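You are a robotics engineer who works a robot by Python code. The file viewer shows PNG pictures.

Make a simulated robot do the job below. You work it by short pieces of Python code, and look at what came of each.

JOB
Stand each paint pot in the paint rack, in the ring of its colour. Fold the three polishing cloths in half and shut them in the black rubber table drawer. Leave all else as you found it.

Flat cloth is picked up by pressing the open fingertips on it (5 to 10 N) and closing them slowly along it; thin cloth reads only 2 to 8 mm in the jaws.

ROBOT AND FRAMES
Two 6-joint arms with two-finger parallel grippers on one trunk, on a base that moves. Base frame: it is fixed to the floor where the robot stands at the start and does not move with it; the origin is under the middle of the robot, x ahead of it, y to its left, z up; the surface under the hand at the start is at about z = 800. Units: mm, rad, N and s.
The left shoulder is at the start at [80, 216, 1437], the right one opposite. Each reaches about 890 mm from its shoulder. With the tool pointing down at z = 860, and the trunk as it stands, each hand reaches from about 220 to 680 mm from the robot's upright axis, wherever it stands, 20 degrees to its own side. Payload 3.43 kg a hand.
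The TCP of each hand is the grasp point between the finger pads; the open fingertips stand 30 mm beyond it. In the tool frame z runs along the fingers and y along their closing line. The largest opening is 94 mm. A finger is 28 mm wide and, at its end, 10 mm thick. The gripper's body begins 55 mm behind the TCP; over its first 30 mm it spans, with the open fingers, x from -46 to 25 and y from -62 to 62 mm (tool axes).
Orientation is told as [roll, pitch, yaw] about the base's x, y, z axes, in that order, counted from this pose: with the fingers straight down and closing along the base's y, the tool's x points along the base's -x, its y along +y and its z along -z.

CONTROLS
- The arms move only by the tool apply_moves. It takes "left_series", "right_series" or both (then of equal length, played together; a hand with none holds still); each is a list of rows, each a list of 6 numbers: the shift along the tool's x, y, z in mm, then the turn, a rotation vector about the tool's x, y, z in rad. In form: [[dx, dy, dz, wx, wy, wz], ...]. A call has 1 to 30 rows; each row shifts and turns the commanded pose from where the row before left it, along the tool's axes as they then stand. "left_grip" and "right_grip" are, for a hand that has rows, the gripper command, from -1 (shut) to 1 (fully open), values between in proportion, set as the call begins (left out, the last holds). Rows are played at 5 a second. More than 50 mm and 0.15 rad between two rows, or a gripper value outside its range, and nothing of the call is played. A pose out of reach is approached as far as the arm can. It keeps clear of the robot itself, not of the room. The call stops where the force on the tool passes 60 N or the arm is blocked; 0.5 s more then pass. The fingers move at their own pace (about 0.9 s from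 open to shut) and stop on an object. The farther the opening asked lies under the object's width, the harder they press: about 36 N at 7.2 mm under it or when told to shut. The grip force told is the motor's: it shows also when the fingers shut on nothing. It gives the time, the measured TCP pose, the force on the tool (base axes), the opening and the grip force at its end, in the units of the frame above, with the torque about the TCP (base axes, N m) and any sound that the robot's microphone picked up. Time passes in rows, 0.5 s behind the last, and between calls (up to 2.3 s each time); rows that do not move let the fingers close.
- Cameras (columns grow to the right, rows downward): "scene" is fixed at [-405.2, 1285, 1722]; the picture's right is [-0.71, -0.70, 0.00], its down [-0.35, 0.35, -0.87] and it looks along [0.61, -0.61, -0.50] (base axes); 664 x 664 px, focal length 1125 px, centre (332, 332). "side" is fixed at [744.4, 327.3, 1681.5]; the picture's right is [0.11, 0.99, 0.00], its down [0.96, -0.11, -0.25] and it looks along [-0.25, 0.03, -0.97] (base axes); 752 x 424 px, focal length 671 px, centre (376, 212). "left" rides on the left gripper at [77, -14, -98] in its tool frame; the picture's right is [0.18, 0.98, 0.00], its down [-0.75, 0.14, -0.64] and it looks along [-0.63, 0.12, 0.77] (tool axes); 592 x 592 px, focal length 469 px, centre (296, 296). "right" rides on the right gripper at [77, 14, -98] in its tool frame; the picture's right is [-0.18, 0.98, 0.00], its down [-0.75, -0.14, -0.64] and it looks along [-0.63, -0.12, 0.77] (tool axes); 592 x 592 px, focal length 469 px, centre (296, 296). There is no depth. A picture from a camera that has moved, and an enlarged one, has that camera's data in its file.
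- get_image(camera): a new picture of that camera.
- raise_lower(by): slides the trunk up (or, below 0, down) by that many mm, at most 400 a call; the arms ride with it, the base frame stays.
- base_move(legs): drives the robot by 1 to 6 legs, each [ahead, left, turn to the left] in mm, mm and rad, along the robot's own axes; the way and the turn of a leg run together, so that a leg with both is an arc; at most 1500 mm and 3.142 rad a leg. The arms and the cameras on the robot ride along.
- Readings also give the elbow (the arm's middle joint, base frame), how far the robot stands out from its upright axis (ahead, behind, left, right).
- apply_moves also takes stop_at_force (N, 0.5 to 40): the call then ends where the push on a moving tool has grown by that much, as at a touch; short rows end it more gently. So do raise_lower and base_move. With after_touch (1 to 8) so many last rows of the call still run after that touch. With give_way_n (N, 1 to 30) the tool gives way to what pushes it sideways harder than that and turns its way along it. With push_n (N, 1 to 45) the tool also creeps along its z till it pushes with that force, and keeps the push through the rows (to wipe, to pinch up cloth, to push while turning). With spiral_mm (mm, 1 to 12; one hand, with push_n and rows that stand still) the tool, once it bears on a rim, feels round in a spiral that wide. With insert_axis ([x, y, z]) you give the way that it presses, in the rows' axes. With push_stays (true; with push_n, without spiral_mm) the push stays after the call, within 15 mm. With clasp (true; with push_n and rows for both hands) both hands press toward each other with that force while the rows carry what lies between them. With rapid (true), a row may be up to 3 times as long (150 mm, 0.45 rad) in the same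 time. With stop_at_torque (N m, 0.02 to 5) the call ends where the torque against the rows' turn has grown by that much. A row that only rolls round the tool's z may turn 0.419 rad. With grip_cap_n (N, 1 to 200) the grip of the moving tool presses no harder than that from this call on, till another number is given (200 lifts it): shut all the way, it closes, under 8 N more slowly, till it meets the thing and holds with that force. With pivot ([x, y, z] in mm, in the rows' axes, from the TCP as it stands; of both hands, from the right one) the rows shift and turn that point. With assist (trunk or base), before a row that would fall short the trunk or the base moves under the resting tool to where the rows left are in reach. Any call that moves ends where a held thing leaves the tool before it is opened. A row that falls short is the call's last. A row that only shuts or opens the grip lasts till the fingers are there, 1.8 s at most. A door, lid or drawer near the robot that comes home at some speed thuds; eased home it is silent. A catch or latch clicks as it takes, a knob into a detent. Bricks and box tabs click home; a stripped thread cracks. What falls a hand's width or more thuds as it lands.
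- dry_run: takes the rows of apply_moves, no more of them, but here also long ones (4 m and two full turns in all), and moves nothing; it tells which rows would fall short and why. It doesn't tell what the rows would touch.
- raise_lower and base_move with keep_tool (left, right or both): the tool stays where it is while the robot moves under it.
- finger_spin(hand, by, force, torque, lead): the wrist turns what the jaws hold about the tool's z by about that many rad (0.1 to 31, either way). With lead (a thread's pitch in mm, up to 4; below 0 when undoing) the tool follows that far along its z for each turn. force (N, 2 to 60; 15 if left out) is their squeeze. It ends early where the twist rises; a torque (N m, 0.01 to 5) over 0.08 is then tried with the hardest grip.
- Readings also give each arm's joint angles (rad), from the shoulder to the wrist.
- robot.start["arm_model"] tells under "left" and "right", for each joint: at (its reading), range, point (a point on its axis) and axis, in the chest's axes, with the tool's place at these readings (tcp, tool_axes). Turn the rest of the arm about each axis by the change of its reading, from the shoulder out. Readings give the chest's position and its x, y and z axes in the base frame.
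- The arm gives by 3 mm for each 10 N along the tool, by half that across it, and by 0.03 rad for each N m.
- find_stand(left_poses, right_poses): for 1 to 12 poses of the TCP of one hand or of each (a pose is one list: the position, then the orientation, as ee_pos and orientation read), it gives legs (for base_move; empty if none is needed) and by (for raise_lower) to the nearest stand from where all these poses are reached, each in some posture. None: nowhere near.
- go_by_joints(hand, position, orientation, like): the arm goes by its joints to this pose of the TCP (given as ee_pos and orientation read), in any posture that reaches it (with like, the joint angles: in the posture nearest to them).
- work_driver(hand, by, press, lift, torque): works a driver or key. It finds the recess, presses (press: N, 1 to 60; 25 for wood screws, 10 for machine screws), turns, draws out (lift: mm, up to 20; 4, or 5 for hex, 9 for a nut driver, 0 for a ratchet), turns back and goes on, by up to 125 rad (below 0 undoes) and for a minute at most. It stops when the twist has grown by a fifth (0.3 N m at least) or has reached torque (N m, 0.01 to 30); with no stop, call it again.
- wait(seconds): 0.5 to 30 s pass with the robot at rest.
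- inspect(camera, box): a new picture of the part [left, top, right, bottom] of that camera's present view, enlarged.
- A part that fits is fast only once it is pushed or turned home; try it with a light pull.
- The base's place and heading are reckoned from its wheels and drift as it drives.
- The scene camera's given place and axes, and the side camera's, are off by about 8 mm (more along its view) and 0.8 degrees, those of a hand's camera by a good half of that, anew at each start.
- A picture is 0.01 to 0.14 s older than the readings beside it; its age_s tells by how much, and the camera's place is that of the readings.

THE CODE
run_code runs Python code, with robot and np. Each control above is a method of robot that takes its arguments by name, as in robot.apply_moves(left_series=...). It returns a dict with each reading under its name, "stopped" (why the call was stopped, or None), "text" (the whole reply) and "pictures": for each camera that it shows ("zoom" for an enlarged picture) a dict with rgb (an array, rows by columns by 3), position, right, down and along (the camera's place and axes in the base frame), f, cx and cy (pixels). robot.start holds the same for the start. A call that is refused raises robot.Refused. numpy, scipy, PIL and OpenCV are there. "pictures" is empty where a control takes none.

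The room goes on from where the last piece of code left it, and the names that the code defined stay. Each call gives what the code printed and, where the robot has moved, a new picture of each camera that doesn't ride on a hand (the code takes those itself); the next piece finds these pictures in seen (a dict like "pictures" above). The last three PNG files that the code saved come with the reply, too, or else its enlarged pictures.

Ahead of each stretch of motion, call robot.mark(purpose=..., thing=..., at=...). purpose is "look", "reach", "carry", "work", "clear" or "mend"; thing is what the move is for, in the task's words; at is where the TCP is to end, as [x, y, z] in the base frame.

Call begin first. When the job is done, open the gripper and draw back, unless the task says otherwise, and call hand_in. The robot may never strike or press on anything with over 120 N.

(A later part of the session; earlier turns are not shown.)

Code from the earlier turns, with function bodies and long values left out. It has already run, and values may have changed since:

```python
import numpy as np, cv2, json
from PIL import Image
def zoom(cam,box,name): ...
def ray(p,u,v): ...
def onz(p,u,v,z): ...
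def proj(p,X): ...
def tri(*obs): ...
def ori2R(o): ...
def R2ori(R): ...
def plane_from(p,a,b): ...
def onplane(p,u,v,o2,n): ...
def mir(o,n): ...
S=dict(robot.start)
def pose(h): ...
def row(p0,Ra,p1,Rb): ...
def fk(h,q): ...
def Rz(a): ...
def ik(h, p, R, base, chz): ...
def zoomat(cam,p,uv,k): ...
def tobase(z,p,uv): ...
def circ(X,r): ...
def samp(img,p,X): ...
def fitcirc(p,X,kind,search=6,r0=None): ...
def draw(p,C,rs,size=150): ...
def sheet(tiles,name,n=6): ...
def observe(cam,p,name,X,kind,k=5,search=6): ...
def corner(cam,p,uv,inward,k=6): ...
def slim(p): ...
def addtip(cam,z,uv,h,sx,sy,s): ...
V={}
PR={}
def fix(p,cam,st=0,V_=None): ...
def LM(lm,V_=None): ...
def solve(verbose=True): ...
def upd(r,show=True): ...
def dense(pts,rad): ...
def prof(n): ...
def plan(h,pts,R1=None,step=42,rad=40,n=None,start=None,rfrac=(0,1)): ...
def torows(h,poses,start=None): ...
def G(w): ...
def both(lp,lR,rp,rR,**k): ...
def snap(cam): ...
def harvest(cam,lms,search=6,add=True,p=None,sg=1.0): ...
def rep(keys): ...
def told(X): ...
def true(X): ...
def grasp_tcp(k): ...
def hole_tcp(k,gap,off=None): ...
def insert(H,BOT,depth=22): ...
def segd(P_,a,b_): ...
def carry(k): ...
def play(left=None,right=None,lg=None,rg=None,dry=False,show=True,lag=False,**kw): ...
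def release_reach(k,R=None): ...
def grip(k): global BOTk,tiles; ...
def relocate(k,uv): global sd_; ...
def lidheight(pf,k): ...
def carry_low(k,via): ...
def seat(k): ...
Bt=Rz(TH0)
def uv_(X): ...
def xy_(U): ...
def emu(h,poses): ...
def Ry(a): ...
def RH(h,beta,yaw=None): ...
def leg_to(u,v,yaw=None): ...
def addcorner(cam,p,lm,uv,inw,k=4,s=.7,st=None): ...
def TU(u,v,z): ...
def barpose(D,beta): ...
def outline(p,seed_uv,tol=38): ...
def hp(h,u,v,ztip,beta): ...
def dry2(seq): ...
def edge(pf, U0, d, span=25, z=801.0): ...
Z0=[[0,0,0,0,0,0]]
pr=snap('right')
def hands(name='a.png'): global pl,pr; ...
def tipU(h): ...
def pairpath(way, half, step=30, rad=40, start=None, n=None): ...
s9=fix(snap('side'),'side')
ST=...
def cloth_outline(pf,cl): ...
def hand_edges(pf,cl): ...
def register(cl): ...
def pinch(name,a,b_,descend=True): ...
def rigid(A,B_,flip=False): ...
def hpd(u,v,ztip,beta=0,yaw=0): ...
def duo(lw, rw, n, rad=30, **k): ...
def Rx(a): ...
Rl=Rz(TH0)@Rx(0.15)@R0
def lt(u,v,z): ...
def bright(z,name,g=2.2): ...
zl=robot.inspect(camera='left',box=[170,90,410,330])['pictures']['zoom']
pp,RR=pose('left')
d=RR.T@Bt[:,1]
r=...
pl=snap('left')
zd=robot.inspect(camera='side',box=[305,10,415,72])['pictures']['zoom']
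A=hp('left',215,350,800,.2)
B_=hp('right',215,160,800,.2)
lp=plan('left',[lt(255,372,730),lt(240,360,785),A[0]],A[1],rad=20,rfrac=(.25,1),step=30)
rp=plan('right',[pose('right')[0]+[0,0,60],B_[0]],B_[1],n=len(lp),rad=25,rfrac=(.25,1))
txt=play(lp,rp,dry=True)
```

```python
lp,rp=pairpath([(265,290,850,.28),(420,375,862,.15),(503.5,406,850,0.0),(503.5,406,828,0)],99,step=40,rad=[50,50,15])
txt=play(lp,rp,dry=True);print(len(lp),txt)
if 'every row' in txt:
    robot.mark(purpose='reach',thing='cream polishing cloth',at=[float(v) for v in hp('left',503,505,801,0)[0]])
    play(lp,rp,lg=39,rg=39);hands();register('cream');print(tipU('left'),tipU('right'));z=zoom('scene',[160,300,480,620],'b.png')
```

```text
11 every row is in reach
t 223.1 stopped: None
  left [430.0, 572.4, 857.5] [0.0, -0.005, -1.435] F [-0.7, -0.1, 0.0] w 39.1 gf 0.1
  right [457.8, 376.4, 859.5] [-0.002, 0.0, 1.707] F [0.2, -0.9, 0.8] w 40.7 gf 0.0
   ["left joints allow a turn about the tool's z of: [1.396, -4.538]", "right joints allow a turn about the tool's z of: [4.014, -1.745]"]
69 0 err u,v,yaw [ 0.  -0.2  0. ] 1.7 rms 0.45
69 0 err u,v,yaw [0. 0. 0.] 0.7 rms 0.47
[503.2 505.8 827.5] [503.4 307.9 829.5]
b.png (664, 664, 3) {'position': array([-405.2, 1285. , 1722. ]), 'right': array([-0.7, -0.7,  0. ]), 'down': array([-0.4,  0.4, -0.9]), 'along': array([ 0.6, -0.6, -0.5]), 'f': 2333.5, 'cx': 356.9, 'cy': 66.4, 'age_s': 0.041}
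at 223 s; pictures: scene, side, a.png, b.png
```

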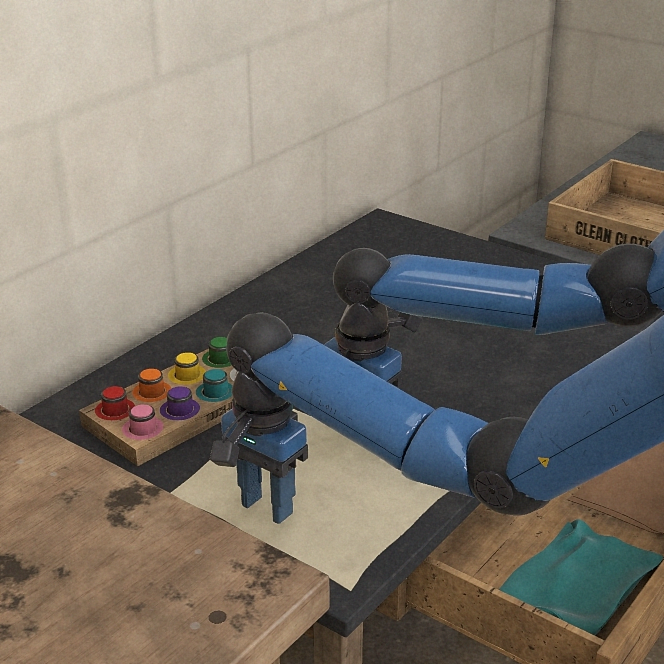

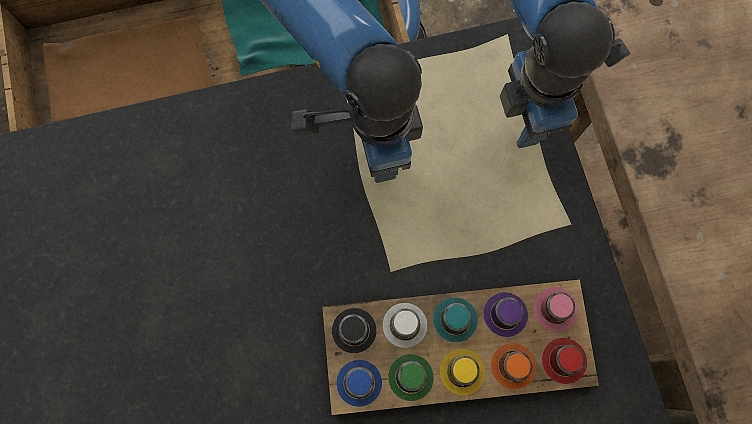

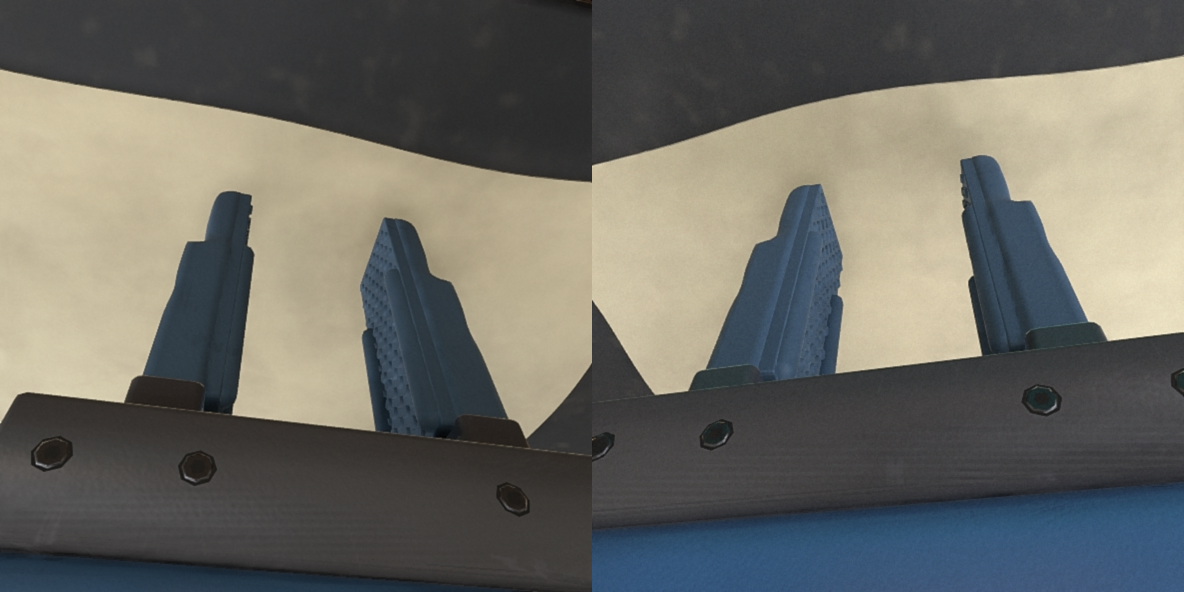

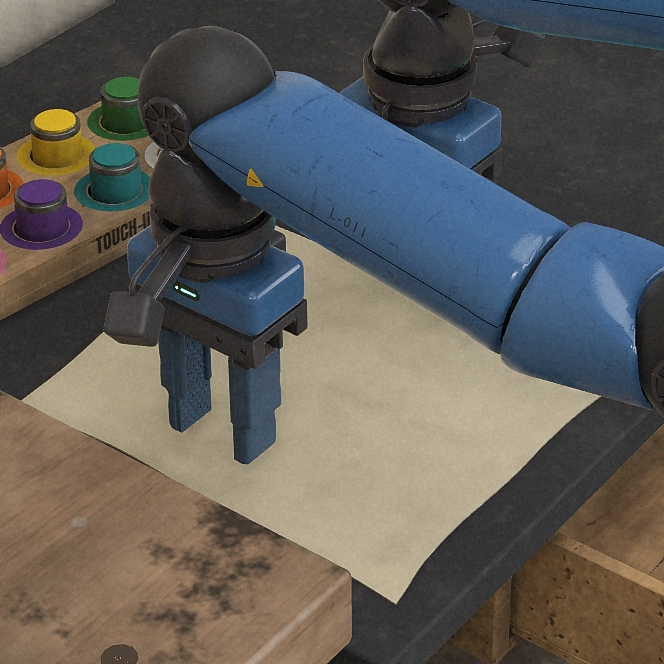

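```python
A=hp('left',503.1,505,804,0);B_=hp('right',504.2,307,804,0)
r=play(plan('left',[A[0]],A[1],n=3),plan('right',[B_[0]],B_[1],n=3),show=False);print(r['stopped'],tipU('left'),tipU('right'),r['left_orientation'],r['right_orientation'])
robot.mark(purpose='work',thing='cream polishing cloth',at=[float(v) for v in hp('left',503,505,801,0)[0]])
r=upd(robot.apply_moves(left_series=Z0*4,right_series=Z0*4,push_n=8),False);print(r['left_ft_force'],r['right_ft_force'],tipU('left'),tipU('right'))
r=upd(robot.apply_moves(left_series=Z0*5,right_series=Z0*5,push_n=8,left_grip=-1,right_grip=-1,grip_cap_n=25))
hands();z=zoom('scene',[160,330,480,620],'b.png');z2=zoom('side',[320,20,600,290],'c.png')
s10=fix(snap('side'),'side');s11=fix(snap('scene'),'scene');print(tipU('left'),tipU('right'))
for v,n0,f0 in((307,359.5,648.8),(505,359,647.2)):
    print(v,'near moved',edge(s10,(370,v),(1,0),20)-n0,edge(s11,(370,v),(1,0),20)-n0,'far moved',f0-edge(s10,(636,v),(1,0),20))
```

```text
None [503.5 505.5 803.9] [504.2 307.9 803.1] [-0.005, 0.002, -1.435] [-0.002, 0.0, 1.709]
[0.6, 1.3, 8.3] [0.5, -0.4, 6.8] [503.8 505.5 801.8] [503.7 307.6 801.7]
t 229.2 stopped: None
  left [430.4, 570.9, 831.7] [0.004, 0.007, -1.433] F [0.9, -2.3, 8.0] w 2.7 gf 20.6
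  right [458.1, 376.8, 831.7] [-0.009, -0.004, 1.712] F [-1.1, 1.3, 7.9] w 5.3 gf 22.5
   ["left joints allow a turn about the tool's z of: [1.396, -4.538]", "right joints allow a turn about the tool's z of: [4.014, -1.745]"]
b.png (664, 664, 3) {'position': array([-405.2, 1285. , 1722. ]), 'right': array([-0.7, -0.7,  0. ]), 'down': array([-0.4,  0.4, -0.9]), 'along': array([ 0.6, -0.6, -0.5]), 'f': 2333.5, 'cx': 356.9, 'cy': 35.3, 'age_s': 0.045}
c.png (424, 752, 3) {'position': array([ 744.4,  327.3, 1681.5]), 'right': array([0.1, 1. , 0. ]), 'down': array([ 1. , -0.1, -0.3]), 'along': array([-0.3,  0. , -1. ]), 'f': 1053.9, 'cx': 244.1, 'cy': 301.5, 'age_s': 0.067}
[503.5 504.6 801.7] [504.  308.4 801.7]
307 near moved -4.0 -1.6999999999999886 far moved 14.599999999999909
505 near moved 16.5 17.80000000000001 far moved 15.700000000000045
at 229 s; pictures: scene, side, a.png, b.png, c.png
```

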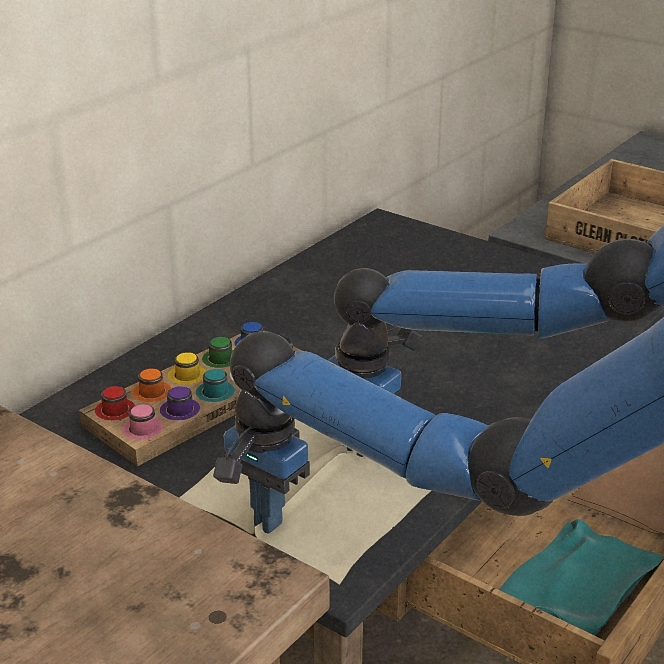

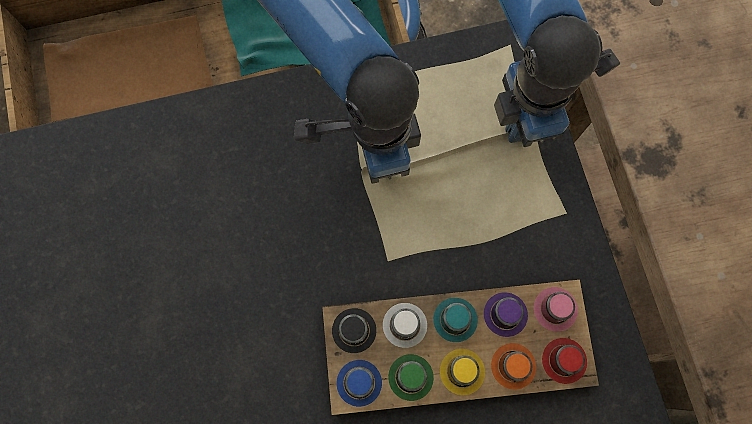

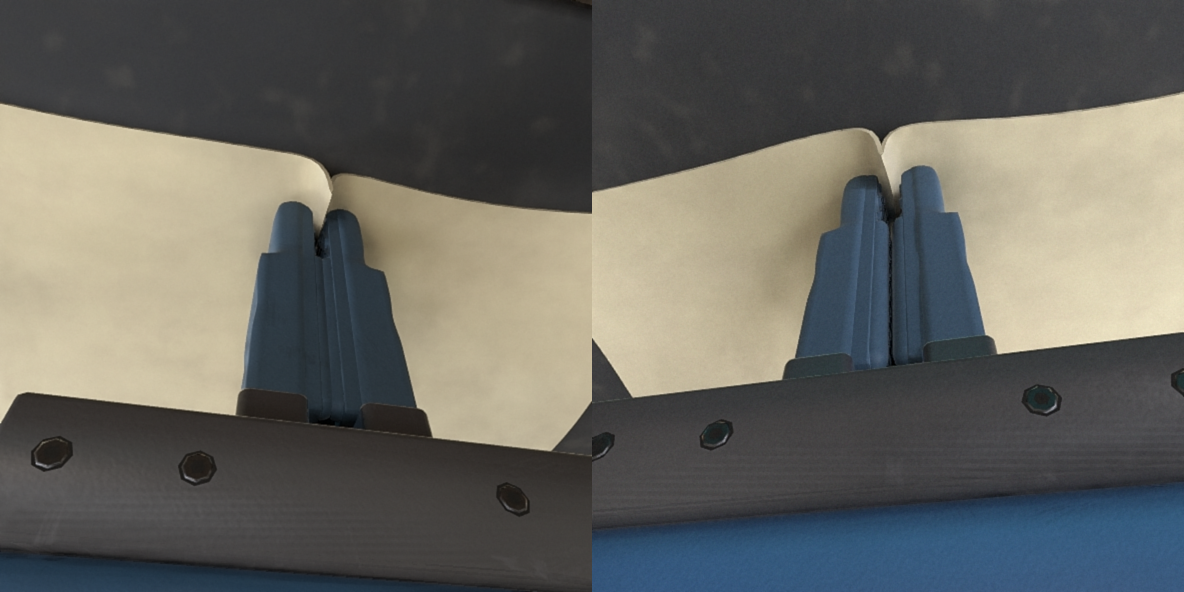

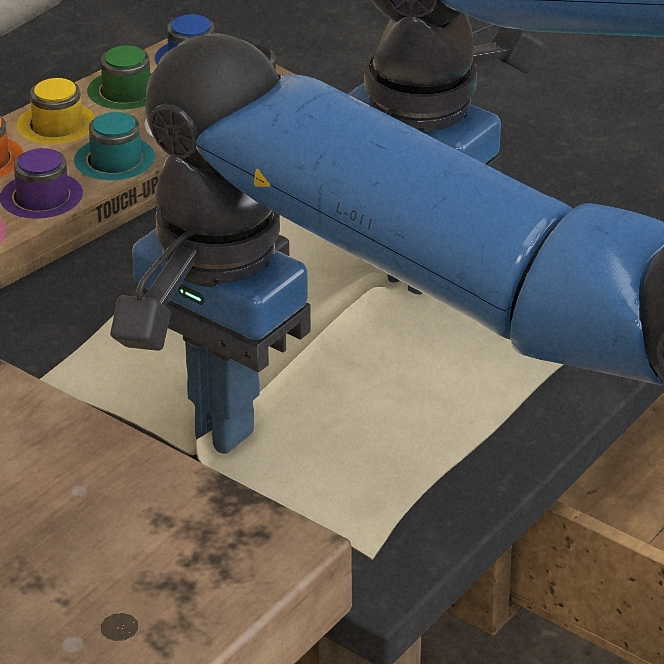

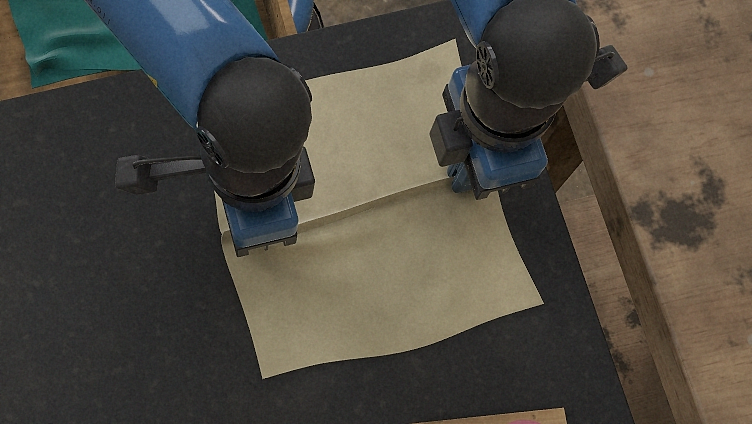

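```python
print('mid check',edge(s10,(375,400),(1,0),20),edge(s9,(360,400),(1,0),20),edge(s10,(640,400),(1,0),20),edge(s9,(652,400),(1,0),20))
a,b_=tipU('left'),tipU('right');half=np.linalg.norm((a-b_)[:2])/2+1;vc=(a[1]+b_[1])/2;um=(a[0]+b_[0])/2;print(half,vc,um)
lp,rp=pairpath([(um,vc,850,0.03),(um-2,vc,958,0.35),(420,vc-55,958,.46),(306,275,956,.55)],half,step=30,rad=[30,22,60])
txt=play(lp,rp,dry=True);print(len(lp),txt)
if 'every row' in txt:
    robot.mark(purpose='work',thing='cream polishing cloth',at=[float(v) for v in lp[-1][0]])
    r=play(lp,rp);hands();z=zoom('scene',[400,330,640,600],'b.png');print(tipU('left'),tipU('right'))
```

```text
mid check 378.0 361.0 641.0 655.0
99.07815037063608 406.4999529163049 503.7185941472453
16 every row is in reach
t 232.9 stopped: None
  left [238.1, 413.3, 978.8] [0.545, -0.003, -1.436] F [1.0, -1.0, -1.1] w 2.7 gf 20.4
  right [265.9, 216.4, 979.0] [-0.541, 0.002, 1.71] F [-0.1, 1.6, -0.1] w 5.7 gf 23.0
   ["left joints allow a turn about the tool's z of: [1.745, -4.189]", "right joints allow a turn about the tool's z of: [4.189, -1.745]"]
b.png (664, 664, 3) {'position': array([-405.2, 1285. , 1722. ]), 'right': array([-0.7, -0.7,  0. ]), 'down': array([-0.4,  0.4, -0.9]), 'along': array([ 0.6, -0.6, -0.5]), 'f': 2765.7, 'cx': -130.3, 'cy': 4.9, 'age_s': 0.082}
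[306.5 375.  953.1] [306.5 176.2 953.3]
at 234 s; pictures: scene, side, a.png, b.png
```

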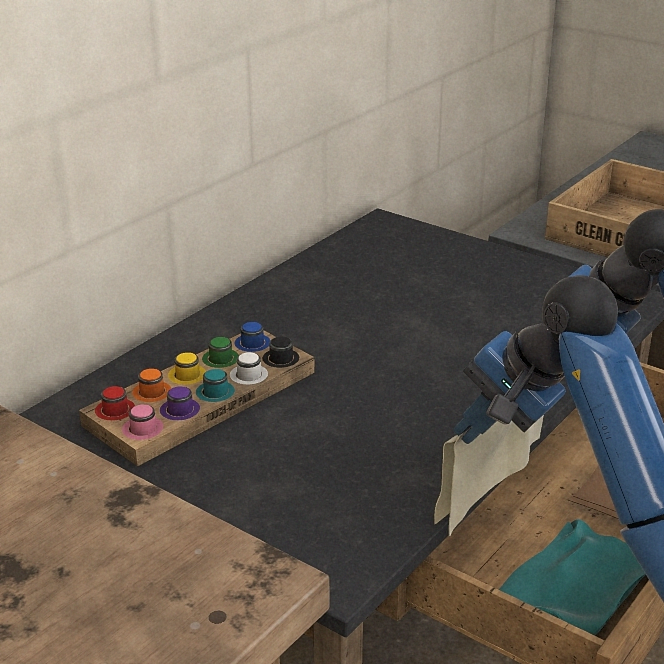

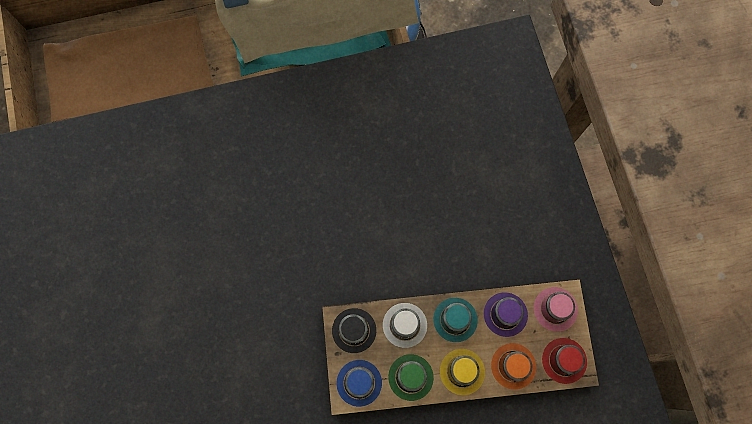

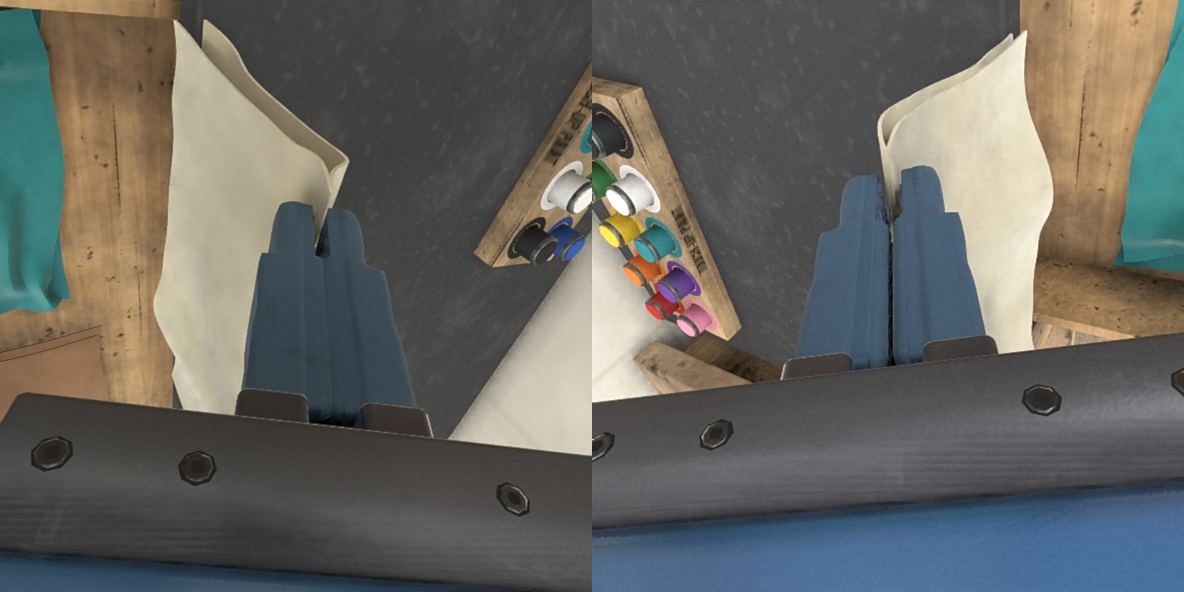

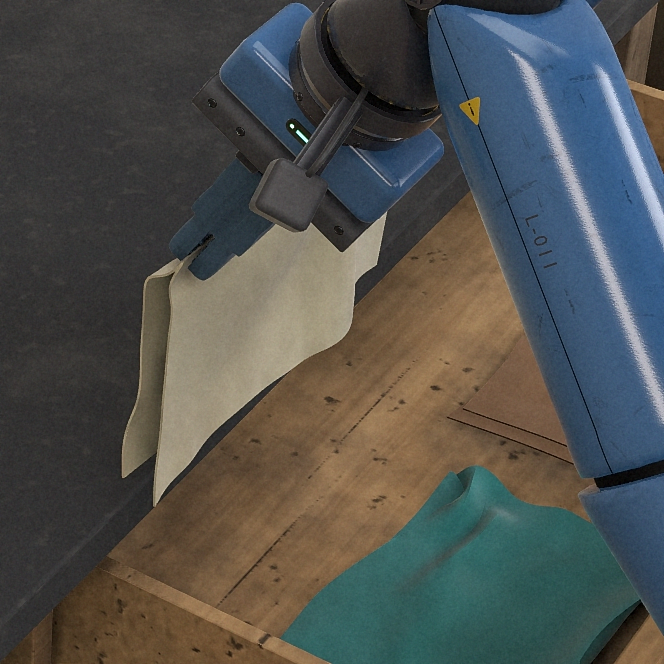

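```python
zf=fix(z,'scene');plf=fix(pl,'left',ST)
for nm,a_,b_ in(('far',(205,20),(123,478)),('near',(175,20),(155,507))):
    X,e=tri((plf,*a_),(zf,*b_));print(nm,uv_(X),e)
cb=uv_(true(S['chest position']));print(cb)
robot.mark(purpose='carry',thing='cream polishing cloth',at=[float(v) for v in hp('left',170,61,718,.3)[0]])
r=upd(robot.base_move(legs=[leg_to(-124,cb[1]-306)]));print(uv_(true(r['chest position'])))
ST=4;V['st4']=V['st3'].copy();PR['st4']=(V['st3'].copy(),np.array([6,6,.012]))
hands();print(tipU('left'),tipU('right'));z=zoom('scene',[500,230,664,460],'b.png');z2=zoom('side',[0,0,280,158],'c.png')
```

```text
far [320.1 410.6 831.7] [0.7, 0.7]
near [307.4 406.4 819.2] [2.9, 2.9]
[-124.1  265.8 1312.1]
t 236.7 stopped: None
  left [280.3, 109.2, 978.2] [0.543, 0.0, -1.433] F [-0.6, 0.6, -0.8] w 2.7 gf 20.6
  right [309.0, -87.1, 978.7] [-0.539, 0.002, 1.714] F [0.9, 0.7, 0.3] w 5.7 gf 23.6
[-124.7  -42.7 1312.1]
[305.8  68.1 952.5] [ 306.8 -130.3  953. ]
b.png (664, 664, 3) {'position': array([-405.2, 1285. , 1722. ]), 'right': array([-0.7, -0.7,  0. ]), 'down': array([-0.4,  0.4, -0.9]), 'along': array([ 0.6, -0.6, -0.5]), 'f': 3246.7, 'cx': -294.5, 'cy': 294.5, 'age_s': 0.045}
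c.png (424, 752, 3) {'position': array([ 744.4,  327.3, 1681.5]), 'right': array([0.1, 1. , 0. ]), 'down': array([ 1. , -0.1, -0.3]), 'along': array([-0.3,  0. , -1. ]), 'f': 1801.0, 'cx': 1009.0, 'cy': 568.9, 'age_s': 0.068}
at 237 s; pictures: scene, side, a.png, b.png, c.png
```

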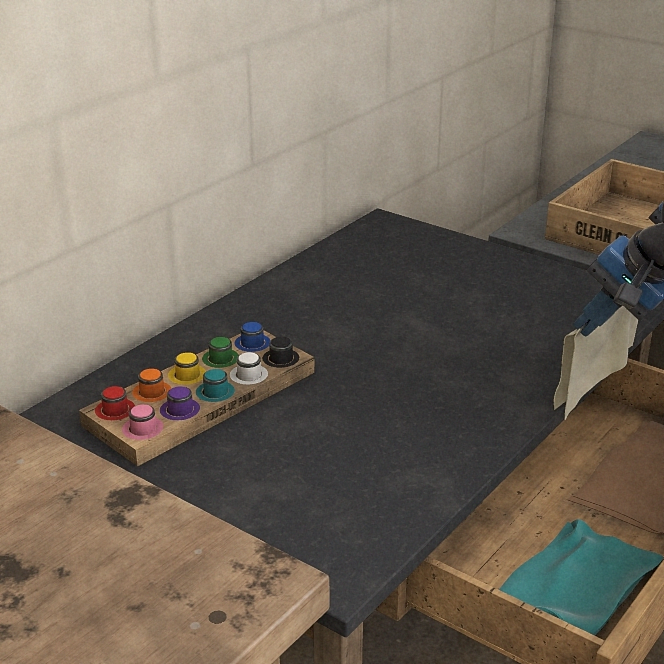

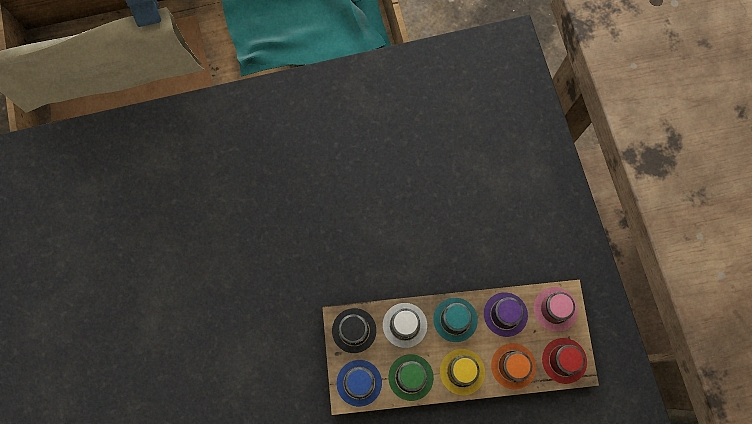

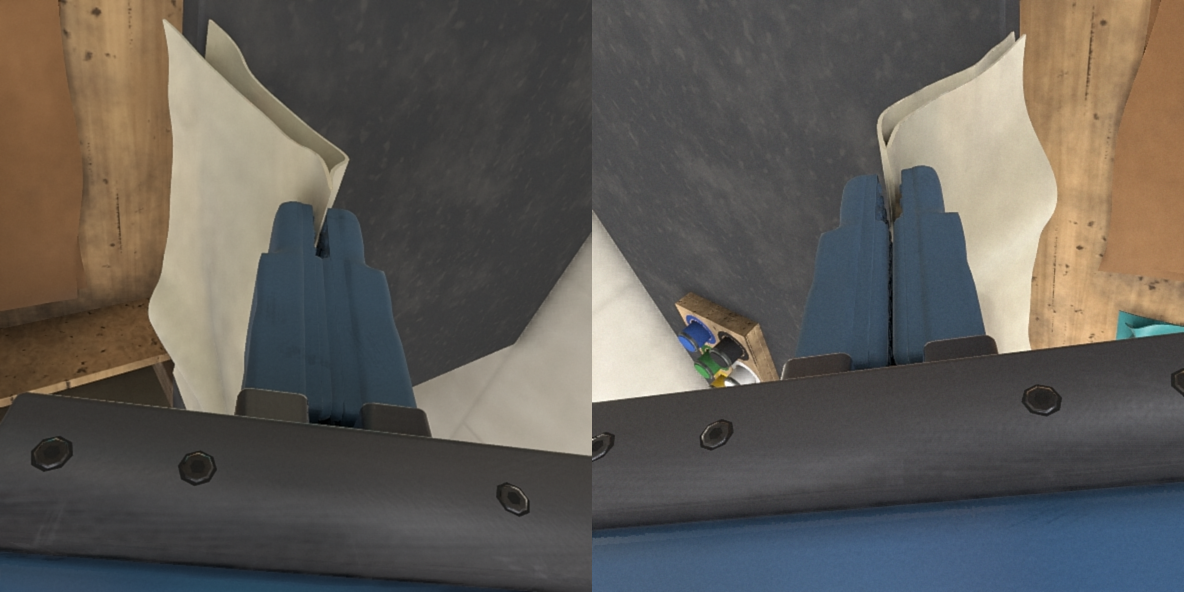

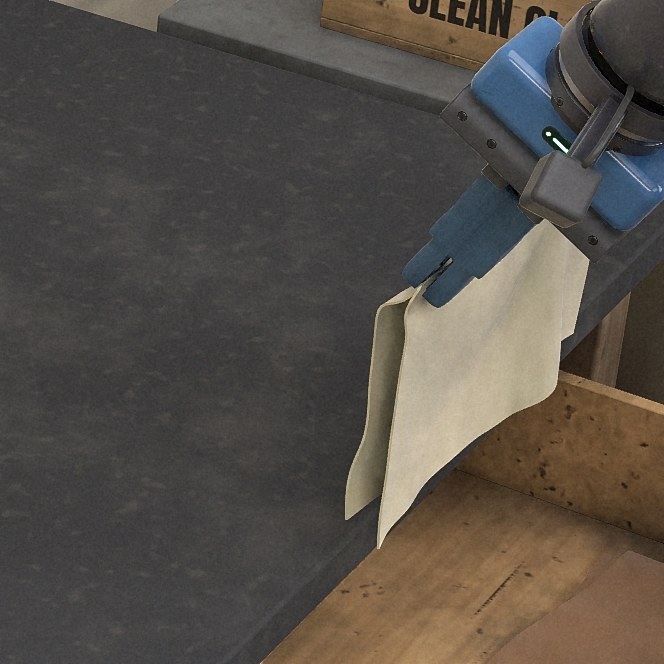

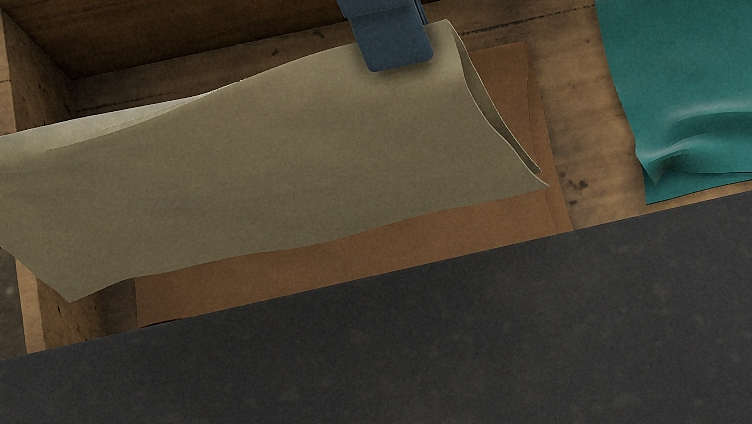

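```python
plf=fix(pl,'left',ST);prf=fix(pr,'right',ST)
e1=uv_(onz(prf,1100-592,272,683.5));e2=uv_(onz(prf,1119-592,311,683.5));print('brown corner',e1,'was 283.2 92.5; teal corner',e2,'was 263.5 138')
zf=fix(z,'scene');z2f=fix(z2,'side')
X,e=tri((zf,346,520),(z2f,549,186));print('far corner fixed cams',uv_(X),e,'left cam px',proj(plf,X),'seen (209,19)')
X2,e=tri((zf,379,549),(z2f,540,172));print('near corner',uv_(X2),e,proj(plf,X2),'seen (163,19)')
pp,RR=pose('left');print('finger corner scene',proj(zf,true(pp+RR@[13.7,1.4,30])),'seen ~(412,287)')
print('brown corner by scene',uv_(onz(fix(snap('scene'),'scene'),568.7,499.3,683.5)))
```

```text
brown corner [284.6  92.4 683.5] was 283.2 92.5; teal corner [263.  135.3 683.5] was 263.5 138
far corner fixed cams [319.8 105.1 831.1] [0.1, 0.1] left cam px [208.8  19.3] seen (209,19)
near corner [303.5 100.  818. ] [0.0, 0.0] [162.3  21.3] seen (163,19)
finger corner scene [420.5 288.9] seen ~(412,287)
brown corner by scene [285.4  94.5 683.5]
at 237 s; pictures: none, as the robot has not moved
```

```python
VD=-33
lp,rp=pairpath([(301,VD,935,.55),(301,VD,880,.53),(308,VD,832,.5)],half,step=28,rad=20)
l2,r2=pairpath([(268,VD,797,.45),(220,VD,747,.37),(171,VD,718,.3)],half,step=19,start=(308,VD,832,.5))
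txt=play(lp+l2,rp+r2,dry=True);print(len(lp+l2),txt)
if 'every row' in txt:
    r=play(lp+[lp[-1]]+l2,rp+[rp[-1]]+r2);hands();z=zoom('scene',[500,380,664,560],'b.png');z2=zoom('side',[0,0,280,158],'c.png');print(tipU('left'),tipU('right'))
```

```text
18 every row is in reach
t 241.3 stopped: None
  left [153.6, 90.2, 746.0] [0.302, -0.007, -1.433] F [0.6, 0.0, -1.1] w 2.7 gf 20.1
  right [180.9, -105.6, 746.1] [-0.302, -0.002, 1.709] F [0.3, 0.8, 0.8] w 5.7 gf 23.3
   ["left joints allow a turn about the tool's z of: [2.094, -3.84]", "right joints allow a turn about the tool's z of: [3.84, -2.094]"]
b.png (664, 664, 3) {'position': array([-405.2, 1285. , 1722. ]), 'right': array([-0.7, -0.7,  0. ]), 'down': array([-0.4,  0.4, -0.9]), 'along': array([ 0.6, -0.6, -0.5]), 'f': 4148.5, 'cx': -560.7, 'cy': -177.1, 'age_s': 0.053}
c.png (424, 752, 3) {'position': array([ 744.4,  327.3, 1681.5]), 'right': array([0.1, 1. , 0. ]), 'down': array([ 1. , -0.1, -0.3]), 'along': array([-0.3,  0. , -1. ]), 'f': 1801.0, 'cx': 1009.0, 'cy': 568.9, 'age_s': 0.076}
[171.1  66.7 717.4] [ 170.9 -130.7  717.5]
at 241 s; pictures: scene, side, a.png, b.png, c.png
```

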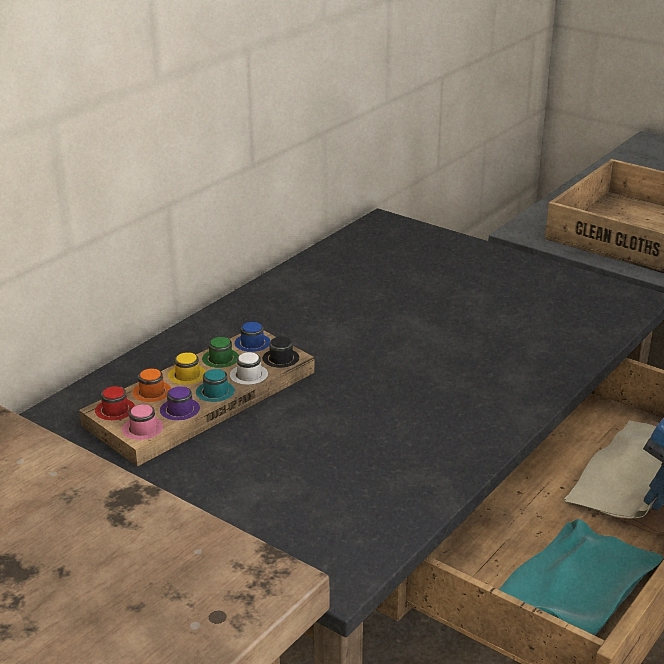

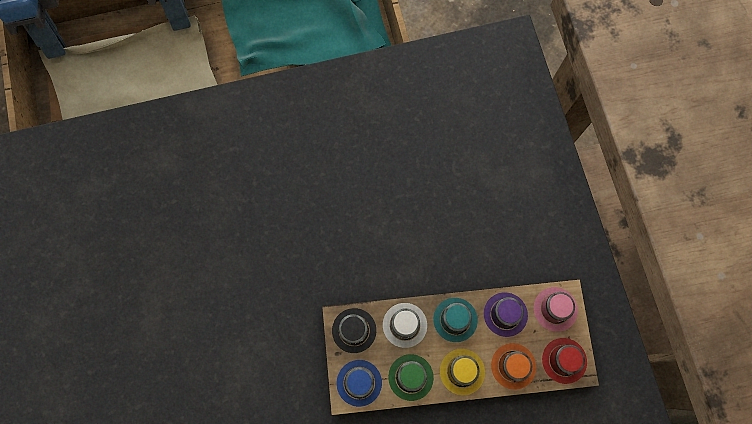

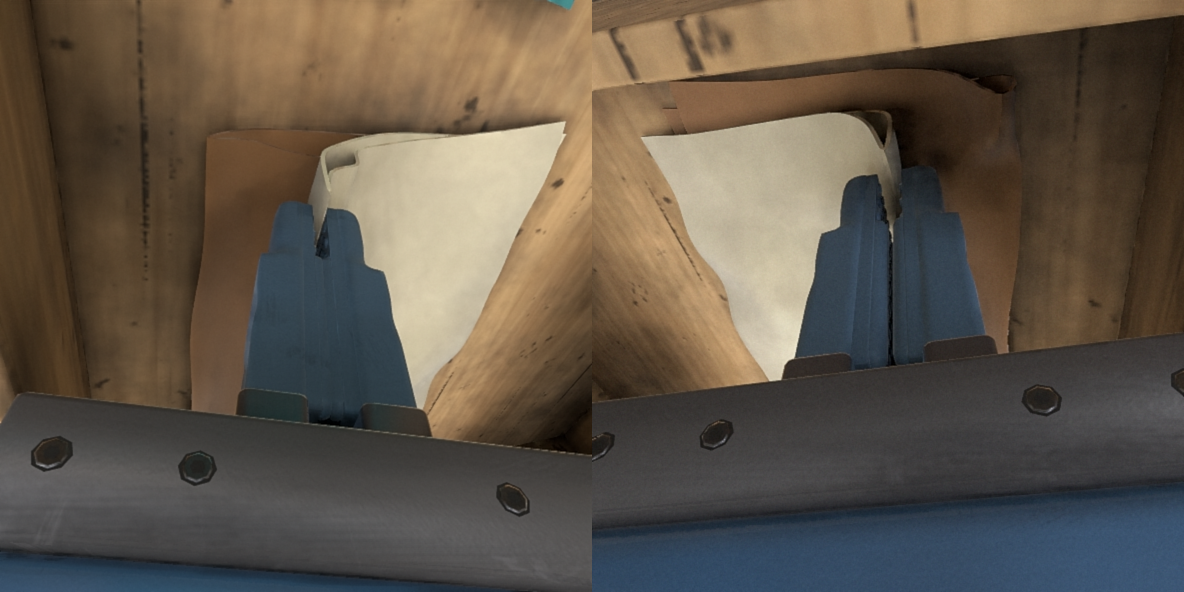

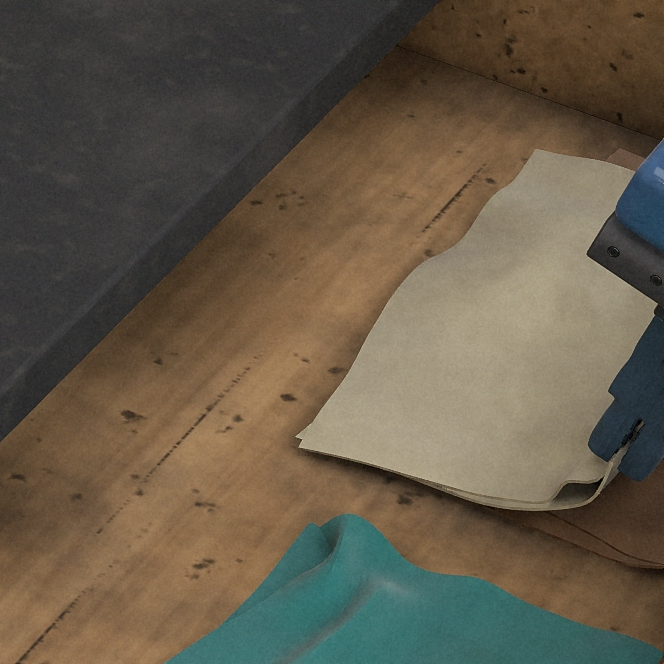

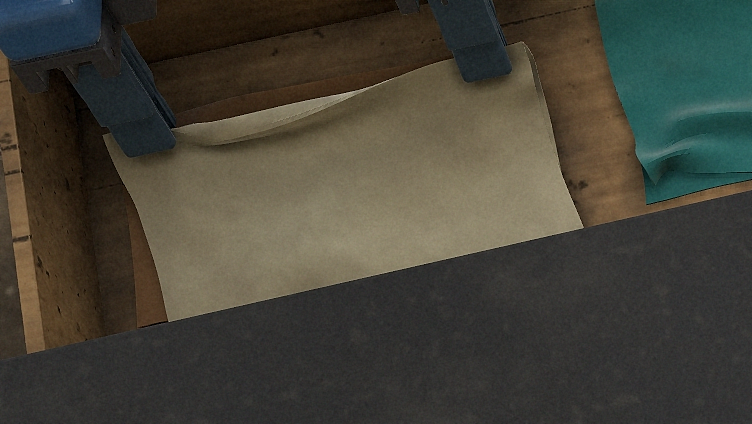

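```python
robot.mark(purpose='clear',thing='cream polishing cloth',at=[float(v) for v in hp('left',150,66,795,.2)[0]])
play([pose('left')],[pose('right')],lg=30,rg=30,show=False)
lp,rp=pairpath([(159,VD,722,.3),(153,VD,752,.3),(150,VD,795,.2)],99,step=20,rad=12)
play(lp,rp);hands();z2=zoom('side',[0,0,420,170],'b.png');z=zoom('scene',[480,400,664,650],'c.png')
```

```text
t 243.9 stopped: None
  left [135.6, 86.9, 824.6] [0.199, -0.004, -1.433] F [-0.1, 1.2, -1.5] w 30.4 gf 0.1
  right [163.7, -108.8, 825.0] [-0.204, 0.003, 1.709] F [-0.2, -0.5, 0.1] w 29.6 gf 0.1
   ["left joints allow a turn about the tool's z of: [1.92, -3.84]", "right joints allow a turn about the tool's z of: [3.84, -2.094]"]
b.png (424, 752, 3) {'position': array([ 744.4,  327.3, 1681.5]), 'right': array([0.1, 1. , 0. ]), 'down': array([ 1. , -0.1, -0.3]), 'along': array([-0.3,  0. , -1. ]), 'f': 1201.6, 'cx': 673.2, 'cy': 379.6, 'age_s': 0.07}
c.png (664, 664, 3) {'position': array([-405.2, 1285. , 1722. ]), 'right': array([-0.7, -0.7,  0. ]), 'down': array([-0.4,  0.4, -0.9]), 'along': array([ 0.6, -0.6, -0.5]), 'f': 2986.9, 'cx': -217.8, 'cy': -180.6, 'age_s': 0.048}
at 244 s; pictures: scene, side, a.png, b.png, c.png
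```

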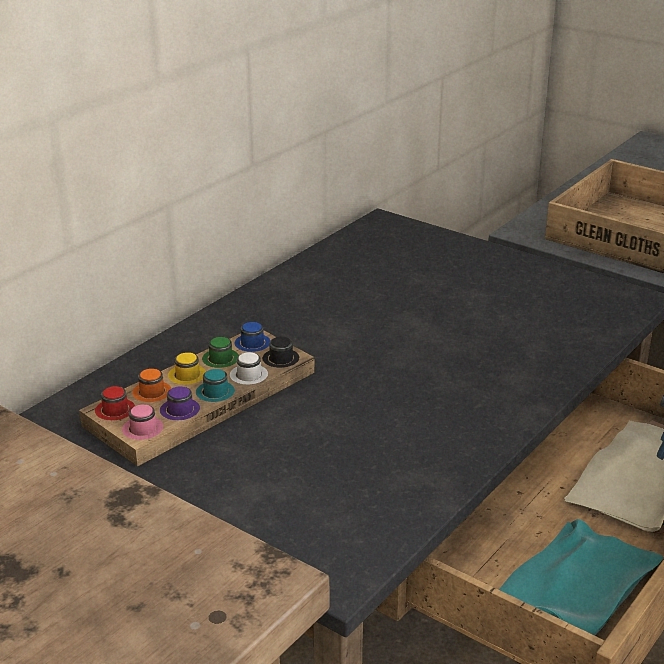

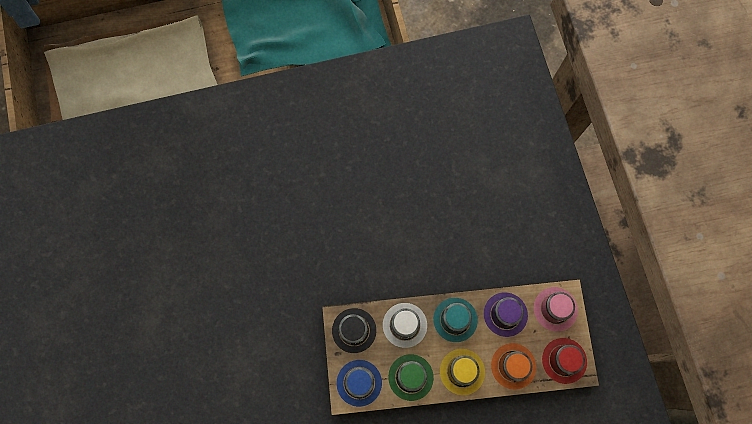

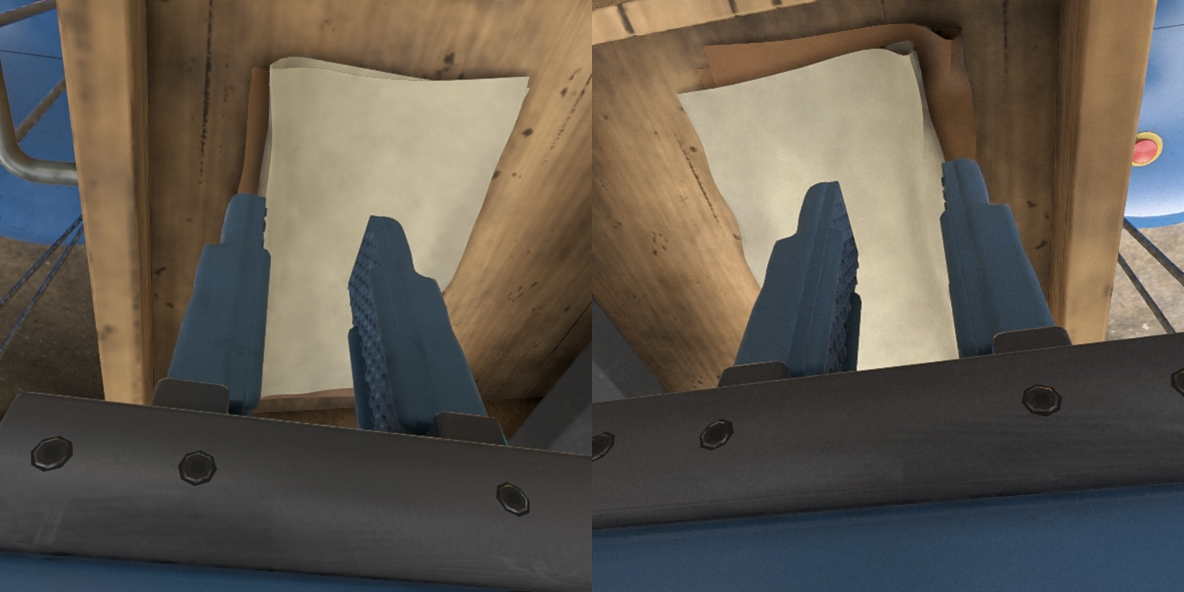

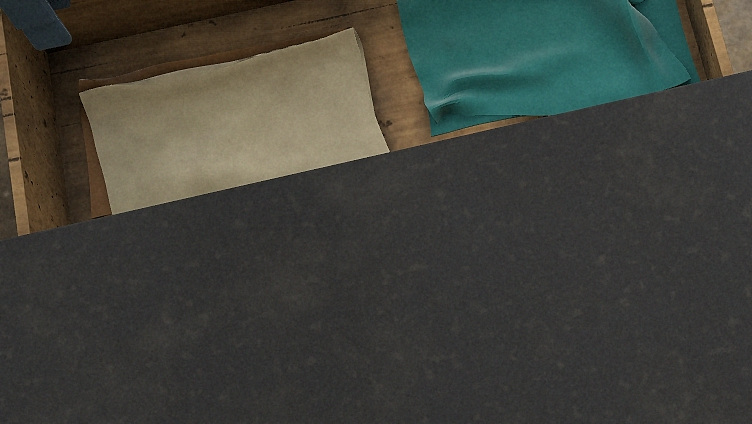

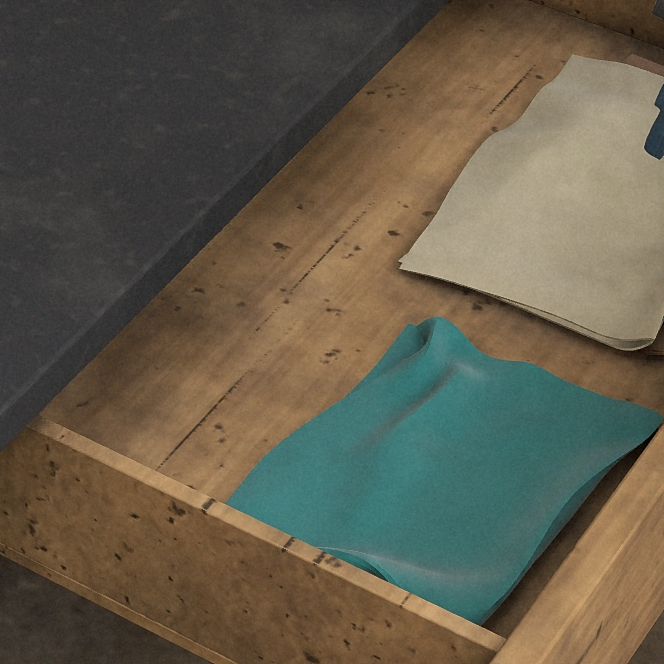

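```python
zd=robot.inspect(camera='side',box=[300,0,420,68])['pictures']['zoom'];bright(zd,'a.png',2.2)
zs=robot.inspect(camera='scene',box=[510,560,620,650])['pictures']['zoom'];bright(zs,'b.png',1.8)
plf=fix(pl,'left',ST)
print('handle leg',[uv_(onz(plf,*q,715.6)) for q in[(70,173),(40,170),(4,130)]],'panel top edges',[uv_(onz(plf,*q,768.5)) for q in[(78,170),(128,170),(104,395),(140,395)]])
```

```text
handle leg [array([ 65.9,  43.8, 715.6]), array([ 54.5,  44.1, 715.6]), array([ 44.1,  60.1, 715.6])] panel top edges [array([ 79.1,  72.7, 768.5]), array([ 93.8,  74. , 768.5]), array([ 78.6, -39.9, 768.5]), array([ 94.4, -41.1, 768.5])]
at 244 s; pictures: a.png, b.png
```

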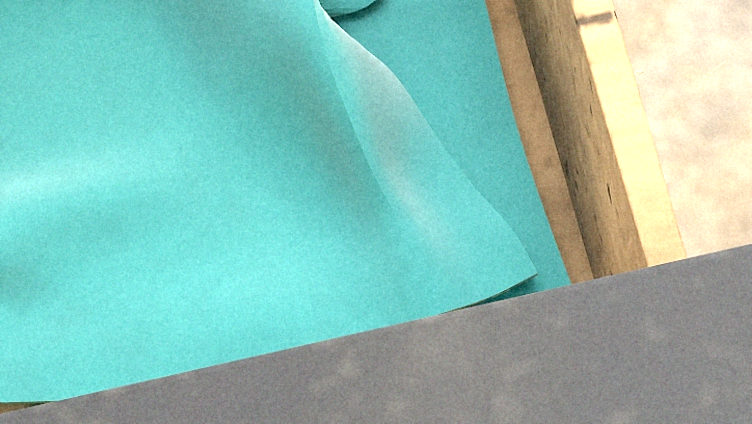

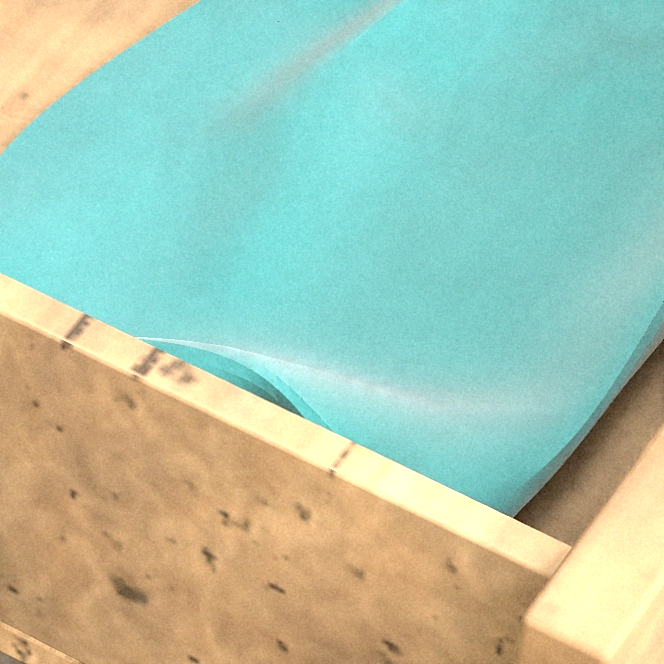

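```python
BAR=TU(303.8,130,715.6);U=(told(xy_([1,0,0]))-told(xy_([0,0,0])))
D0=303.8-43.3
T=barpose(D0,0)
lp=plan('left',[T[0]+[0,0,98],T[0]],T[1],rad=22,step=24,rfrac=(0,.55));B_=hp('right',190,-190,850,.35)
rp=plan('right',[B_[0]],B_[1],n=len(lp))
Ds=np.array([255,242,222,198,172,146,120,94,68,46,32,24]);bs=np.interp(-Ds,[-250,-45],[0,0.6])
push=[barpose(d,b_) for d,b_ in zip(Ds,bs)]
txt=play(lp+push+[barpose(-5,.6)],rp,dry=True);print(len(lp),txt)
if 'every row' in txt:
    robot.mark(purpose='reach',thing='drawer handle',at=[float(v) for v in T[0]])
    r=play(lp,rp,rg=94);pl=snap('left');Image.fromarray(pl['rgb']).save('a.png')
    print('bar seen',uv_(onz(fix(pl,'left',ST),300,300,715.6)))
```

```text
11 every row is in reach
t 246.5 stopped: None
  left [28.0, 136.4, 729.5] [0.007, 0.004, -1.436] F [-0.9, 0.2, 0.1] w 30.4 gf 0.1
  right [206.9, -162.3, 877.4] [-0.34, -0.002, 1.707] F [0.5, -1.5, 0.1] w 93.9 gf 0.0
   ["left joints allow a turn about the tool's z of: [1.92, -1.745]", "right joints allow a turn about the tool's z of: [4.189, -1.745]"]
bar seen [ 43.  120.9 715.6]
at 247 s; pictures: scene, side, a.png
```

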